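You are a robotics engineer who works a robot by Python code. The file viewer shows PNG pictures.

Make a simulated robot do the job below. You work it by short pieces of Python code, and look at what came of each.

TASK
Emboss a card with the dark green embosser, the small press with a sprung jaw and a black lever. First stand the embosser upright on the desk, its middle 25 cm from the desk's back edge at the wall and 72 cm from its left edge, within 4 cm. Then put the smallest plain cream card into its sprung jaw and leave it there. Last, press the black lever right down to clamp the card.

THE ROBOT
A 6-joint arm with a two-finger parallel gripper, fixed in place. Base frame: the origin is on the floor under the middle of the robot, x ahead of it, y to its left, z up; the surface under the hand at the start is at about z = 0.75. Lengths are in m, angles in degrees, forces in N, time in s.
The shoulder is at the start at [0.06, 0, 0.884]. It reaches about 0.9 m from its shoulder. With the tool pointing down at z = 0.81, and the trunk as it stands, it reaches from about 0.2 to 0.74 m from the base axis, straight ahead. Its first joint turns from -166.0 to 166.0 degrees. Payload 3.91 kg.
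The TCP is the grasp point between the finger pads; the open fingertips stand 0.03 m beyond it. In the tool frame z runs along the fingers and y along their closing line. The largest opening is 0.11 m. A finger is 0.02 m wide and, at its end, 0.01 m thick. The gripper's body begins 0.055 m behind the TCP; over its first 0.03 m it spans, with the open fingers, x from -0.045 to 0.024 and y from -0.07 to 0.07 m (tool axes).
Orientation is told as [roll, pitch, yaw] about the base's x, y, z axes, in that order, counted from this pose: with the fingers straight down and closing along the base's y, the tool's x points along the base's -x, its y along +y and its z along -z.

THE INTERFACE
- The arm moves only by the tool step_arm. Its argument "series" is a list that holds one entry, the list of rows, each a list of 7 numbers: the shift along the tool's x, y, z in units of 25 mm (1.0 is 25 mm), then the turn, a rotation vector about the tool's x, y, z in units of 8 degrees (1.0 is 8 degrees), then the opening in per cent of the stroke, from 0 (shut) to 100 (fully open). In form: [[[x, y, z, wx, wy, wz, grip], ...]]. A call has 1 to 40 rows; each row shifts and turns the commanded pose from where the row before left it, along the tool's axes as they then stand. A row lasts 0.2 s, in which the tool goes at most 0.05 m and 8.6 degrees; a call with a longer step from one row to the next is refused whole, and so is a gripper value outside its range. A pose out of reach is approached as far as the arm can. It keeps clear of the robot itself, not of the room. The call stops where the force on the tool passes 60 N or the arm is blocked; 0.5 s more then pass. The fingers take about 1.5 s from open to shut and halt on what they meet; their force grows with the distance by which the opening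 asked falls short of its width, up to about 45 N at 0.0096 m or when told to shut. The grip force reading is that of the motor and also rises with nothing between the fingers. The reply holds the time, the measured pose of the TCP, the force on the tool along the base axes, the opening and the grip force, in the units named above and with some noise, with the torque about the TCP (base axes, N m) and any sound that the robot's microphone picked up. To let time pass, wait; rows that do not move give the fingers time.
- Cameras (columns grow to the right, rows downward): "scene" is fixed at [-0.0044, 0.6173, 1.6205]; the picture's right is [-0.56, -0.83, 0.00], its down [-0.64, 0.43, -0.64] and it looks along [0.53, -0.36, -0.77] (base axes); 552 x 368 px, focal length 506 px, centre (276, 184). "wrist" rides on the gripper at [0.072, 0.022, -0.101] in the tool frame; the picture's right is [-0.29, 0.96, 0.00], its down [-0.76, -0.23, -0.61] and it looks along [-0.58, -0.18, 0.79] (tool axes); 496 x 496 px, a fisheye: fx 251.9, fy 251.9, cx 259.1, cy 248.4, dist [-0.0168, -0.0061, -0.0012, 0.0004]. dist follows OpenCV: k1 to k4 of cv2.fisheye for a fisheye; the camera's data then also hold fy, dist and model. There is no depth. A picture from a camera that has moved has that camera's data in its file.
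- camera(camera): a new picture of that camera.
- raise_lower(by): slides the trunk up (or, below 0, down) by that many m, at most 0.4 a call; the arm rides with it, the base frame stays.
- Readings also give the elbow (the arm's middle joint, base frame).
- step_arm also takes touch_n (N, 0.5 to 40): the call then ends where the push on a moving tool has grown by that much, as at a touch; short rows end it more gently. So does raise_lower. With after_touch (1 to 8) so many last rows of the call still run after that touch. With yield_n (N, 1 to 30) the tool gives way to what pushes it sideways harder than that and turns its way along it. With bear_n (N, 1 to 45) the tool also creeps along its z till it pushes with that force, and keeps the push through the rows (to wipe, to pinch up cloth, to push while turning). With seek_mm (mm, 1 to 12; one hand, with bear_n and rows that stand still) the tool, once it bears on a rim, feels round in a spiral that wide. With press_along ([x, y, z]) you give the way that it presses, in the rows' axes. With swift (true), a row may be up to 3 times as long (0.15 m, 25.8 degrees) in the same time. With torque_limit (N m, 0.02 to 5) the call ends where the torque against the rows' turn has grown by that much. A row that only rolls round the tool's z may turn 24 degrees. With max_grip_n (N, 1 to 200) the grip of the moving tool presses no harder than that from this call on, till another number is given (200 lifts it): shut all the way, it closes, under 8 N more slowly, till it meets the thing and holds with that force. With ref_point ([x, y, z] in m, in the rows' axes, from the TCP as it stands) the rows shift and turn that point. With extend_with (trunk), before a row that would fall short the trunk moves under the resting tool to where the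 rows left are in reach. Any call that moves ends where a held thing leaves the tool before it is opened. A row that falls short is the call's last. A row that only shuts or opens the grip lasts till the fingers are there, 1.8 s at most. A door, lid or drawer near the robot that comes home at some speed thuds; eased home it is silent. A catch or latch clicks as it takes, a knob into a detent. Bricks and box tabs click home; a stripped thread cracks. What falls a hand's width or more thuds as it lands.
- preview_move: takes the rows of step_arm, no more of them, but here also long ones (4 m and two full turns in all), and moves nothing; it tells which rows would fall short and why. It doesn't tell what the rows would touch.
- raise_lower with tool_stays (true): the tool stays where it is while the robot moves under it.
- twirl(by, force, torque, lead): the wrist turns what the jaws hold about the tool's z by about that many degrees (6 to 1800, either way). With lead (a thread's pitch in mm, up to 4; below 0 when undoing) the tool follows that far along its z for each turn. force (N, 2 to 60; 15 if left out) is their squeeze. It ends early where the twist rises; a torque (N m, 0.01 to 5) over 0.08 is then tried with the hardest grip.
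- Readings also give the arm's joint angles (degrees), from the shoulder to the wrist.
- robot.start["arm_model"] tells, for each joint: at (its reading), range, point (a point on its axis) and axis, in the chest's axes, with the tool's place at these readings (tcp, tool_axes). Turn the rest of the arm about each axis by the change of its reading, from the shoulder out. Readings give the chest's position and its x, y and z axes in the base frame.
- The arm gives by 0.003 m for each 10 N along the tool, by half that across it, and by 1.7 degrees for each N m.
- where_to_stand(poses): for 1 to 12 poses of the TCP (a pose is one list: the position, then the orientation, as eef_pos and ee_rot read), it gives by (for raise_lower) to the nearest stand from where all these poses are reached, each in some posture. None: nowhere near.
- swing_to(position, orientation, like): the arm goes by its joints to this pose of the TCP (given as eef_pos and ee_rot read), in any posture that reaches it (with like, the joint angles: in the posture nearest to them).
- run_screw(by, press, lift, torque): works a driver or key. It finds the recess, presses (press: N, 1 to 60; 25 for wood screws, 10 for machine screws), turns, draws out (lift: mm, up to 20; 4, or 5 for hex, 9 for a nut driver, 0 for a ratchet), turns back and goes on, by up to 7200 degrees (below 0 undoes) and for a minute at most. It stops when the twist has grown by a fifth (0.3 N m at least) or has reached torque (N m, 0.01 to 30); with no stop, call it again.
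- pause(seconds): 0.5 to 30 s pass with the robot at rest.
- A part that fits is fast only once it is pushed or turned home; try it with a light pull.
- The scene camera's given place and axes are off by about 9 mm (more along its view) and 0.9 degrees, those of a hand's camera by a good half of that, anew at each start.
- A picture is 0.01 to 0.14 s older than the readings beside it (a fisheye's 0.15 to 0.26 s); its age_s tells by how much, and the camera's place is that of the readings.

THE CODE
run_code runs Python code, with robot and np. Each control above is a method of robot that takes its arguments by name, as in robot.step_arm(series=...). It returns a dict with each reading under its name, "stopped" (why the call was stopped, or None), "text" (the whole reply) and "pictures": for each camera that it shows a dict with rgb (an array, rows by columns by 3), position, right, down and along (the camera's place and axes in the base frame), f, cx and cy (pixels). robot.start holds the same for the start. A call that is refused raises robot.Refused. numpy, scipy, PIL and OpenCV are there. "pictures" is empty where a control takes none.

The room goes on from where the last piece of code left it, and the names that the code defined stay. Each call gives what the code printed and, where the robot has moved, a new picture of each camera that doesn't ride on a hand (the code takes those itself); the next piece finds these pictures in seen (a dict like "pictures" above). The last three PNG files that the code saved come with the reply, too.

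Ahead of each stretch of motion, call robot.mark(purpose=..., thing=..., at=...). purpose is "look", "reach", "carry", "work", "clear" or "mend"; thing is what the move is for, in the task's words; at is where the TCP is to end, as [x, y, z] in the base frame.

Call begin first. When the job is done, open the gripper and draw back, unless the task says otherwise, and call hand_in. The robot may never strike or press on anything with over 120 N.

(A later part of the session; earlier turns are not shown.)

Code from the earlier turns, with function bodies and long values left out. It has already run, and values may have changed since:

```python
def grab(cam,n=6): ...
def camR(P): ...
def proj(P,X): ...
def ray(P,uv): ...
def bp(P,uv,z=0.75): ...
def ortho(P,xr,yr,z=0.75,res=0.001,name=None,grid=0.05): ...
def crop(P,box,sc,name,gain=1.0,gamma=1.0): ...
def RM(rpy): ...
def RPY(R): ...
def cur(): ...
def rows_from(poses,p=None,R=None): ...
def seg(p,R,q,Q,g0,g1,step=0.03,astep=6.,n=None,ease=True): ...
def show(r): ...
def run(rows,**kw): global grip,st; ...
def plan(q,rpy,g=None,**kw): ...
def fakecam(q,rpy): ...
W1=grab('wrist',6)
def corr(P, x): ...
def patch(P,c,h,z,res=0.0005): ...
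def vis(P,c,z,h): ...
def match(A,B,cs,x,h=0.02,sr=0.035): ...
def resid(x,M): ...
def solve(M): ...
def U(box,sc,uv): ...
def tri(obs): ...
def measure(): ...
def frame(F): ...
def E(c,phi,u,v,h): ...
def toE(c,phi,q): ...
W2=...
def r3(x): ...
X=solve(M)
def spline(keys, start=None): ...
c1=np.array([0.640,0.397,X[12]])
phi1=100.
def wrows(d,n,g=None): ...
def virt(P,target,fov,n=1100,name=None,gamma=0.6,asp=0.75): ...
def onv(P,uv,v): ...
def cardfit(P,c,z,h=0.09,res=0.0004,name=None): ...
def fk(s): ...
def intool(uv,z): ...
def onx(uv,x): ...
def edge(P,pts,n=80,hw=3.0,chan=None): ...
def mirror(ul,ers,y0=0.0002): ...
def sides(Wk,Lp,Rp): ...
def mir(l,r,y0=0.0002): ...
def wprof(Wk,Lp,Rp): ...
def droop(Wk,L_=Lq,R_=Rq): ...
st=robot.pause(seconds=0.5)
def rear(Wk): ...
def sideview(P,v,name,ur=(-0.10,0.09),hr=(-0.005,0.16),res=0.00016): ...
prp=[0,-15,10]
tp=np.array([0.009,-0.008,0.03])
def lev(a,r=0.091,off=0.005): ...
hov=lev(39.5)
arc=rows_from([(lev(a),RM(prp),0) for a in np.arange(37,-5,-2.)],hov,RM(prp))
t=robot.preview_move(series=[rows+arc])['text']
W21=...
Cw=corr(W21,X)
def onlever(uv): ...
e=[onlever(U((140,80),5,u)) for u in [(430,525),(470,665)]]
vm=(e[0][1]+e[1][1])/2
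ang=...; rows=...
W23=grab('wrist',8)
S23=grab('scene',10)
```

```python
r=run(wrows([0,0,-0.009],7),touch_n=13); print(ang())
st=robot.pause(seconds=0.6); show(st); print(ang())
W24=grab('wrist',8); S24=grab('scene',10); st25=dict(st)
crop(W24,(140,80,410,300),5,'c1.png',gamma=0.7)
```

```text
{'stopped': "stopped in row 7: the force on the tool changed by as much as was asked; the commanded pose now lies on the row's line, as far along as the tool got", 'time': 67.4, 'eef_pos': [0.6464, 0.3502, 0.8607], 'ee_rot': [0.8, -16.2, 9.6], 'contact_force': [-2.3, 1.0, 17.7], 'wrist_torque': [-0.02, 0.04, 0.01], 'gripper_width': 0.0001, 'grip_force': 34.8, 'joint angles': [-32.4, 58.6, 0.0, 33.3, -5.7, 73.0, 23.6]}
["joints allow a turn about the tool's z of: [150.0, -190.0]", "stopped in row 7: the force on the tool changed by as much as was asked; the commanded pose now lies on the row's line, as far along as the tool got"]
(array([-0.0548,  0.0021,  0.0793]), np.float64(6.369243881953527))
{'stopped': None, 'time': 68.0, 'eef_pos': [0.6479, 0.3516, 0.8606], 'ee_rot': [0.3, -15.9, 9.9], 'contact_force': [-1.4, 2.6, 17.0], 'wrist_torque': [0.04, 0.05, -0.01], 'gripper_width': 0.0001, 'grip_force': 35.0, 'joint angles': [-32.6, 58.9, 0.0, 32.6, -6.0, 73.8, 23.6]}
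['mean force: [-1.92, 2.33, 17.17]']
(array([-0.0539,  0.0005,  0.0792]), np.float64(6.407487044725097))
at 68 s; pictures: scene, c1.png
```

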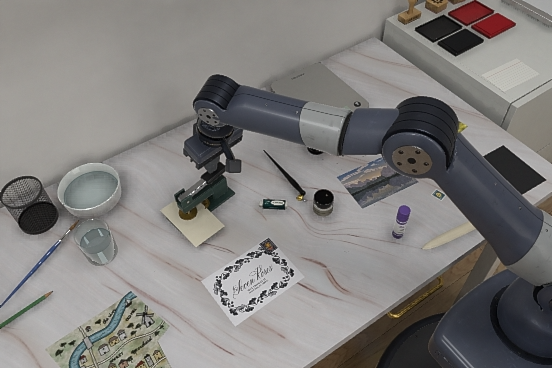

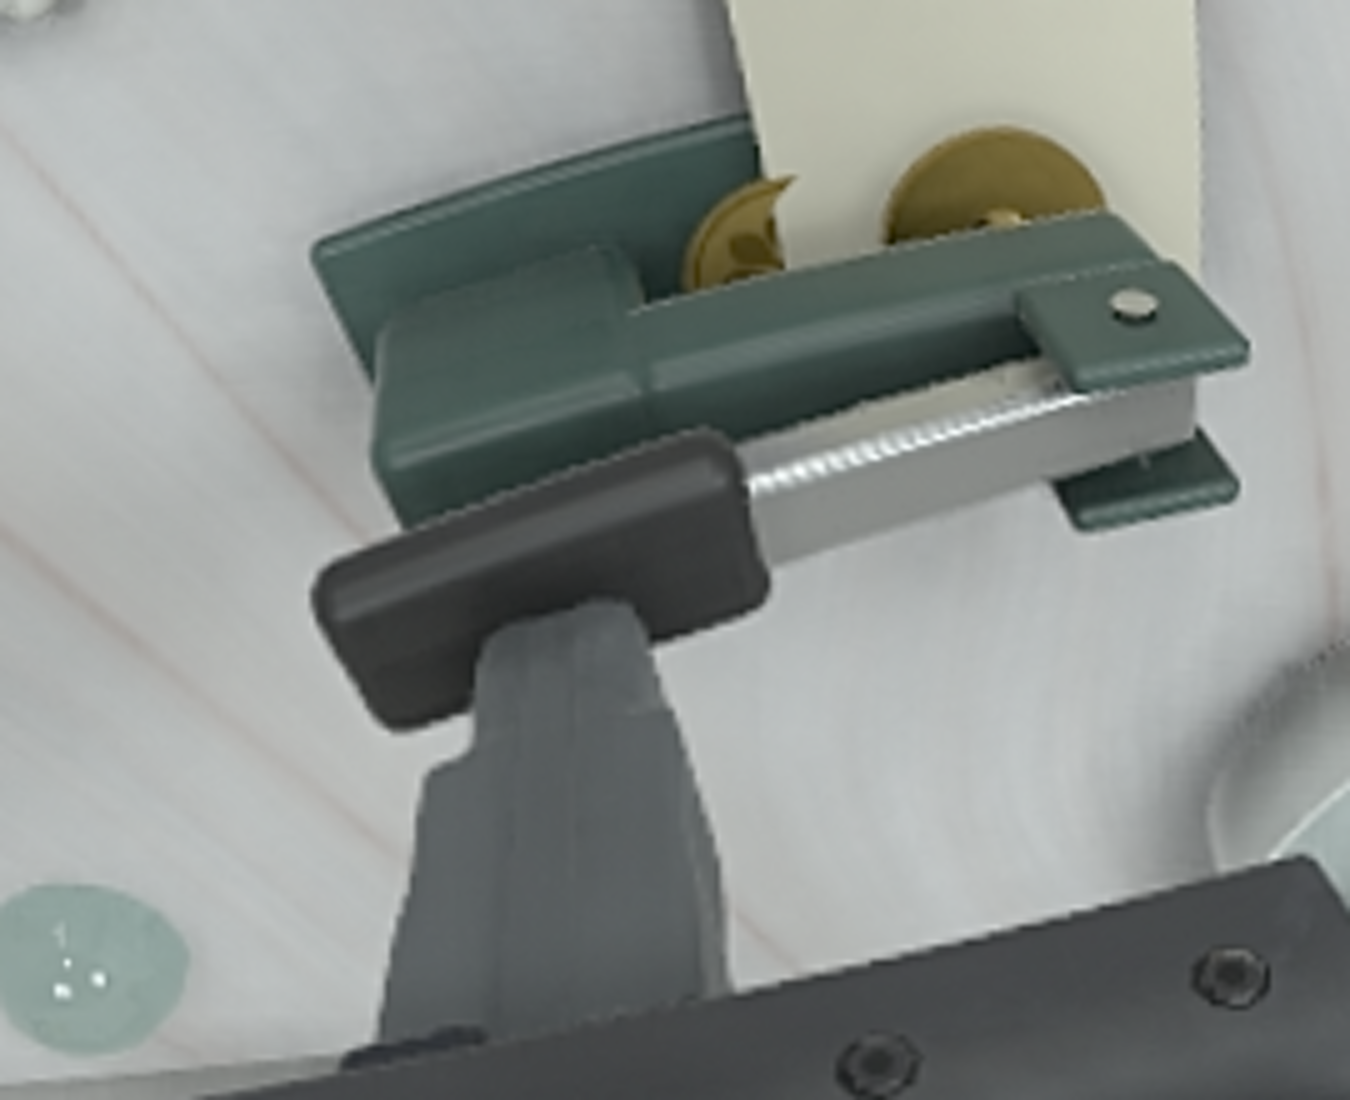

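```python
end=np.array([0.53,0.27,0.99])
robot.mark(purpose='clear',thing='black lever',at=[float(v) for v in end])
rows=rows_from([(lev(a),RM(prp),0) for a in [5,8,12,16,20,24,28,32,36,40,45]],lev(3),RM(prp))
a45=lev(45)
rows+=spline([(3,a45+[-0.022,-0.004,0.028],prp,10),(8,end,prp,100)],start=(a45,prp,0))
t=robot.preview_move(series=[rows])['text']; print(t)
if 'every row' in t:
    r=run(rows)
    W25=grab('wrist',8); S25=grab('scene',10)
    crop(W25,(0,0,496,496),2.2,'w.png',gamma=0.8); crop(S25,(140,130,260,255),9,'c2.png',gamma=0.7)
    ortho(corr(S25,X),(0.1,1.0),(-0.5,0.9),z=0.75,name='o.png')
```

```text
rows 11 max step 0.025620809025422048 0.0
every row is in reach
{'stopped': None, 'time': 72.8, 'eef_pos': [0.5307, 0.2699, 0.9856], 'ee_rot': [0.2, -15.5, 10.0], 'contact_force': [-0.3, 0.4, -0.6], 'wrist_torque': [-0.02, 0.01, 0.02], 'gripper_width': 0.1102, 'grip_force': 0.1, 'joint angles': [-31.8, 29.5, 0.0, 60.9, -5.7, 75.1, 22.5]}
["joints allow a turn about the tool's z of: [150.0, -190.0]"]
at 73 s; pictures: scene, w.png, c2.png, o.png
```

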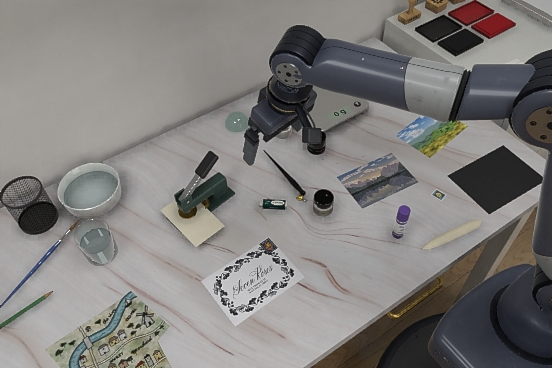

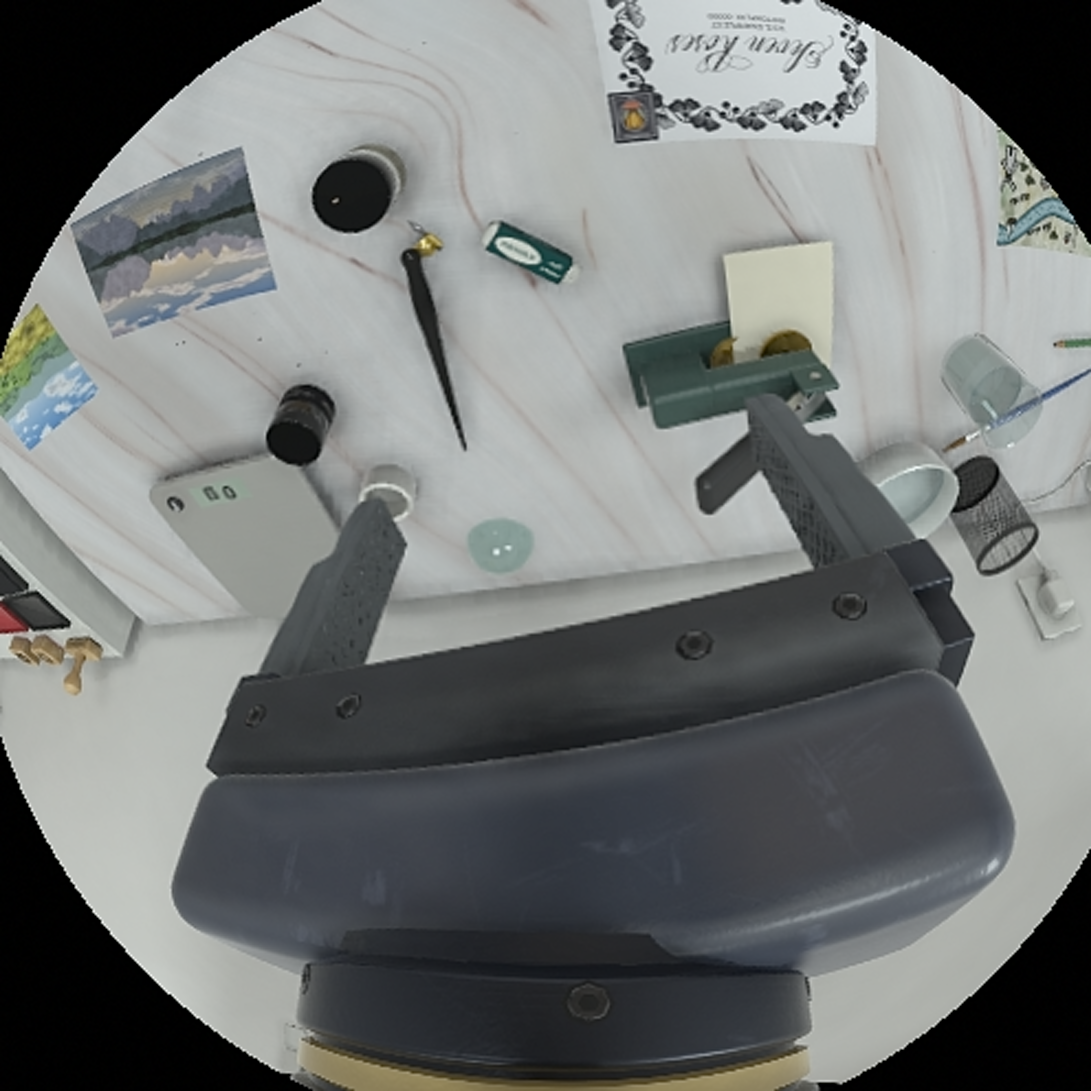

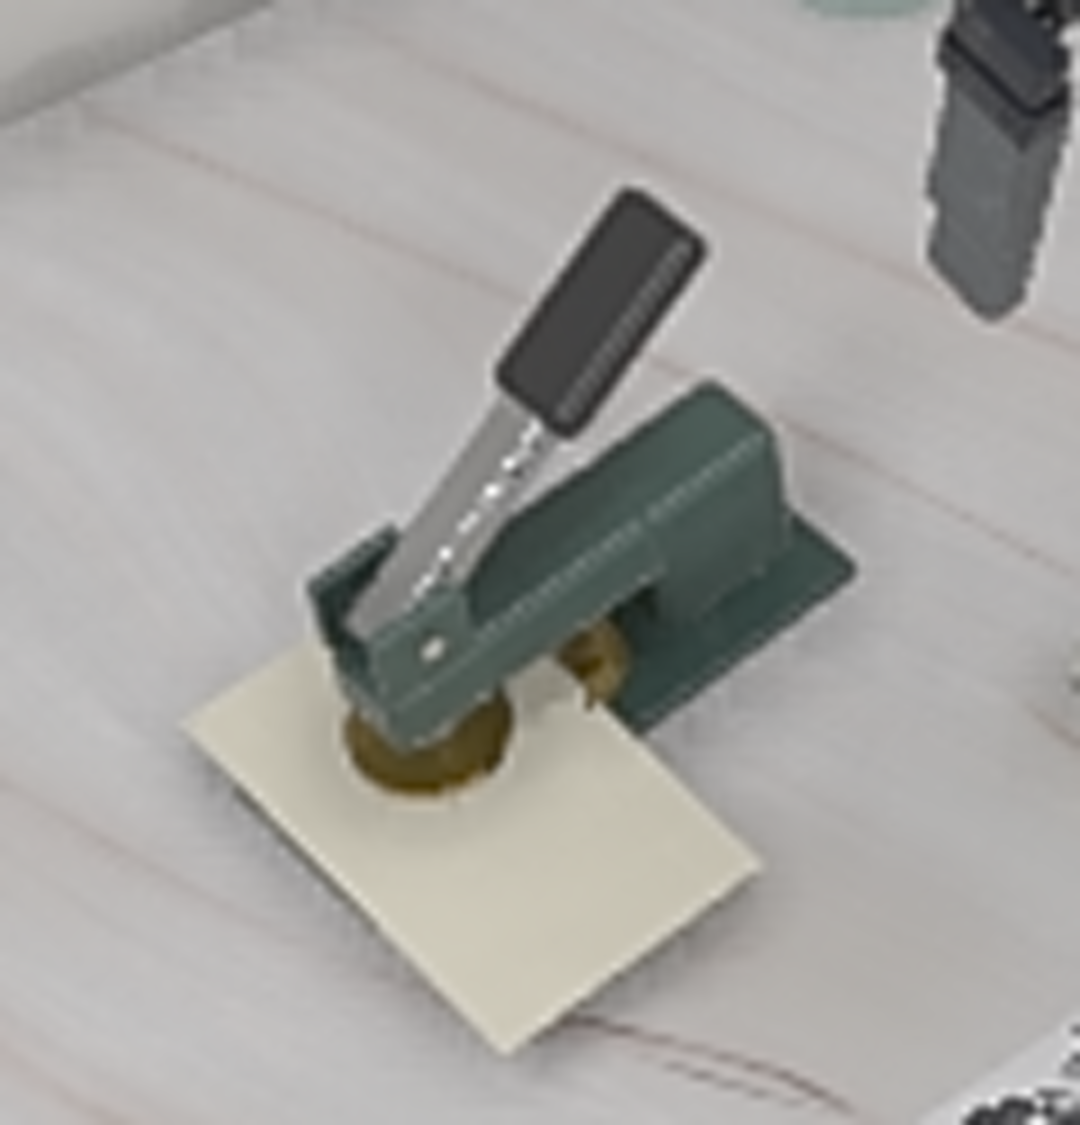

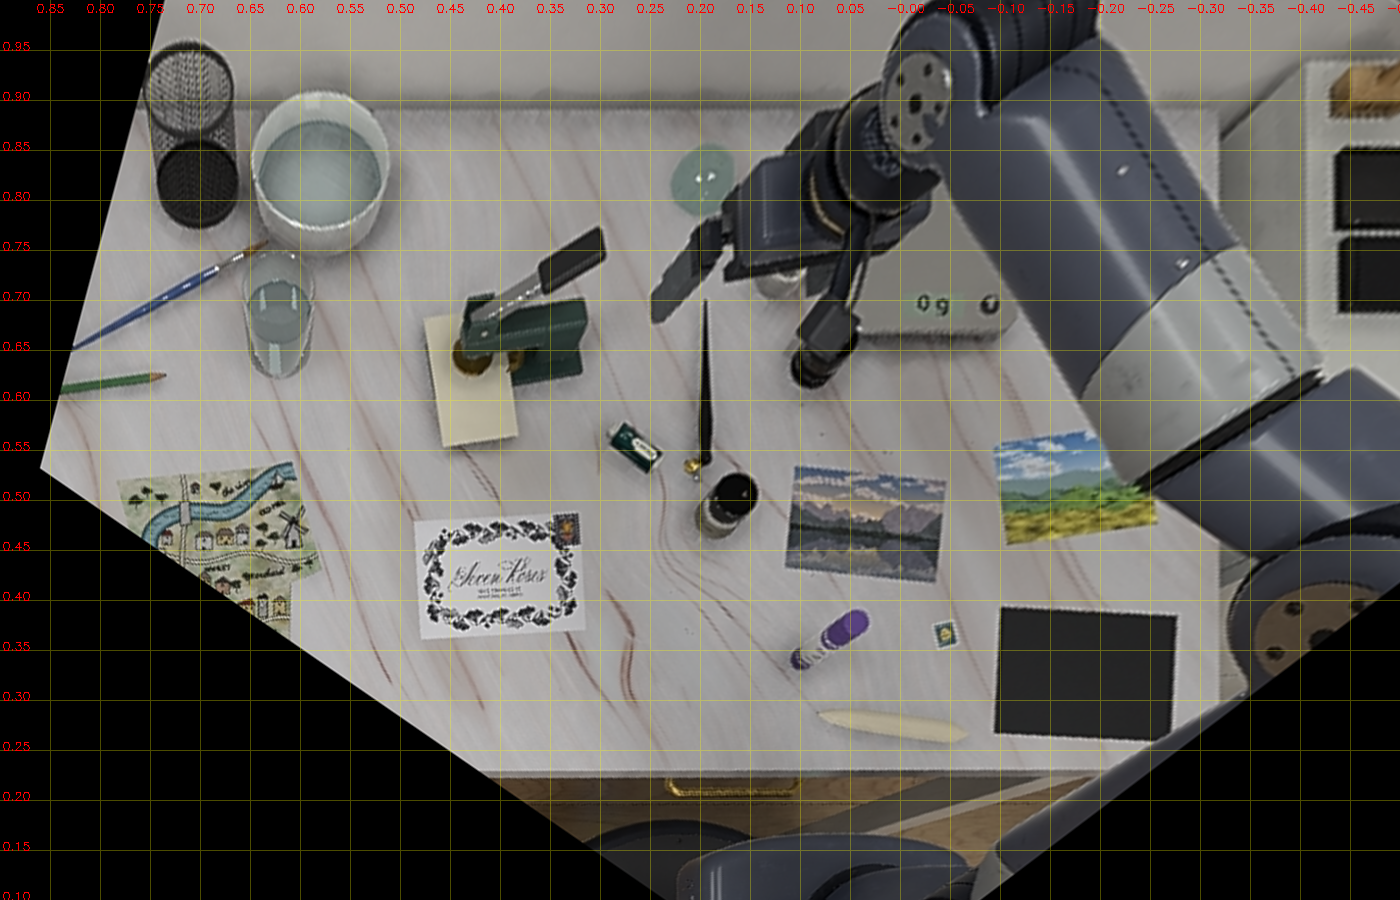

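```python
q,e=tri([(W1,U((0,0),2.5,(1175,507))),(W2,U((0,0),2.5,(1233,452)))]); print(q,e)
print(bp(corr(W1,X),U((0,0),2.5,(1175,507)),0.75), bp(corr(W25,X),U((0,0),2.2,(600,574)),0.75))
bl=bp(corr(S25,X),U((140,130),9,(860,570)),0.753); mid=E(bl,phi1,0.074,-0.028,0); print(mid,0.893-mid[0],1.118-mid[1])
ortho(corr(W2,X),(0.2,0.95),(0.5,1.25),z=0.75,name='ow.png')
```

```text
[0.2201 1.1377 0.7434] 0.005146629592001753
[0.2287 1.1257 0.75  ] [0.8842 0.2816 0.75  ]
[0.6396 0.3964 0.753 ] 0.25344379930487915 0.7215754681397024
at 73 s; pictures: ow.png
```

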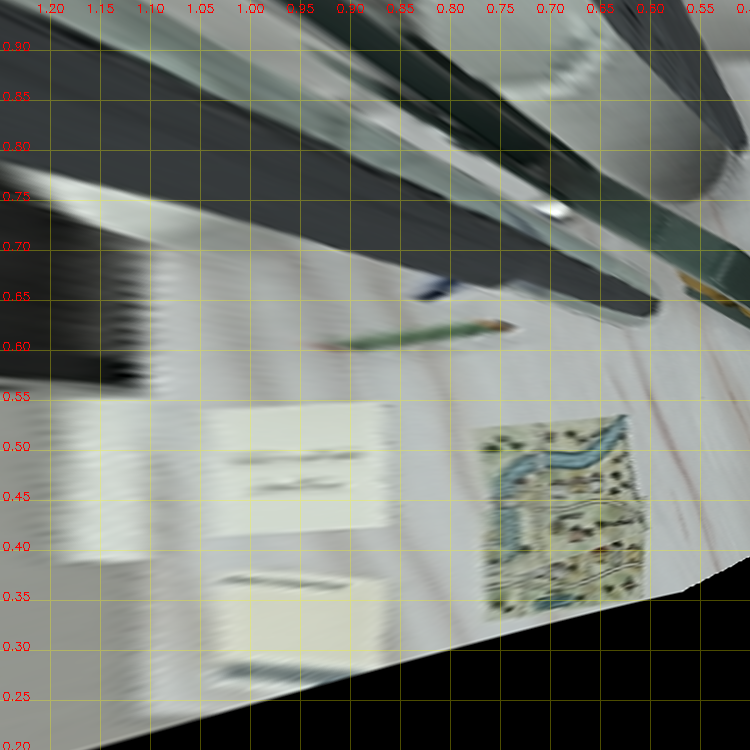

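Request:
hand_in()

```text
Handed in.
```

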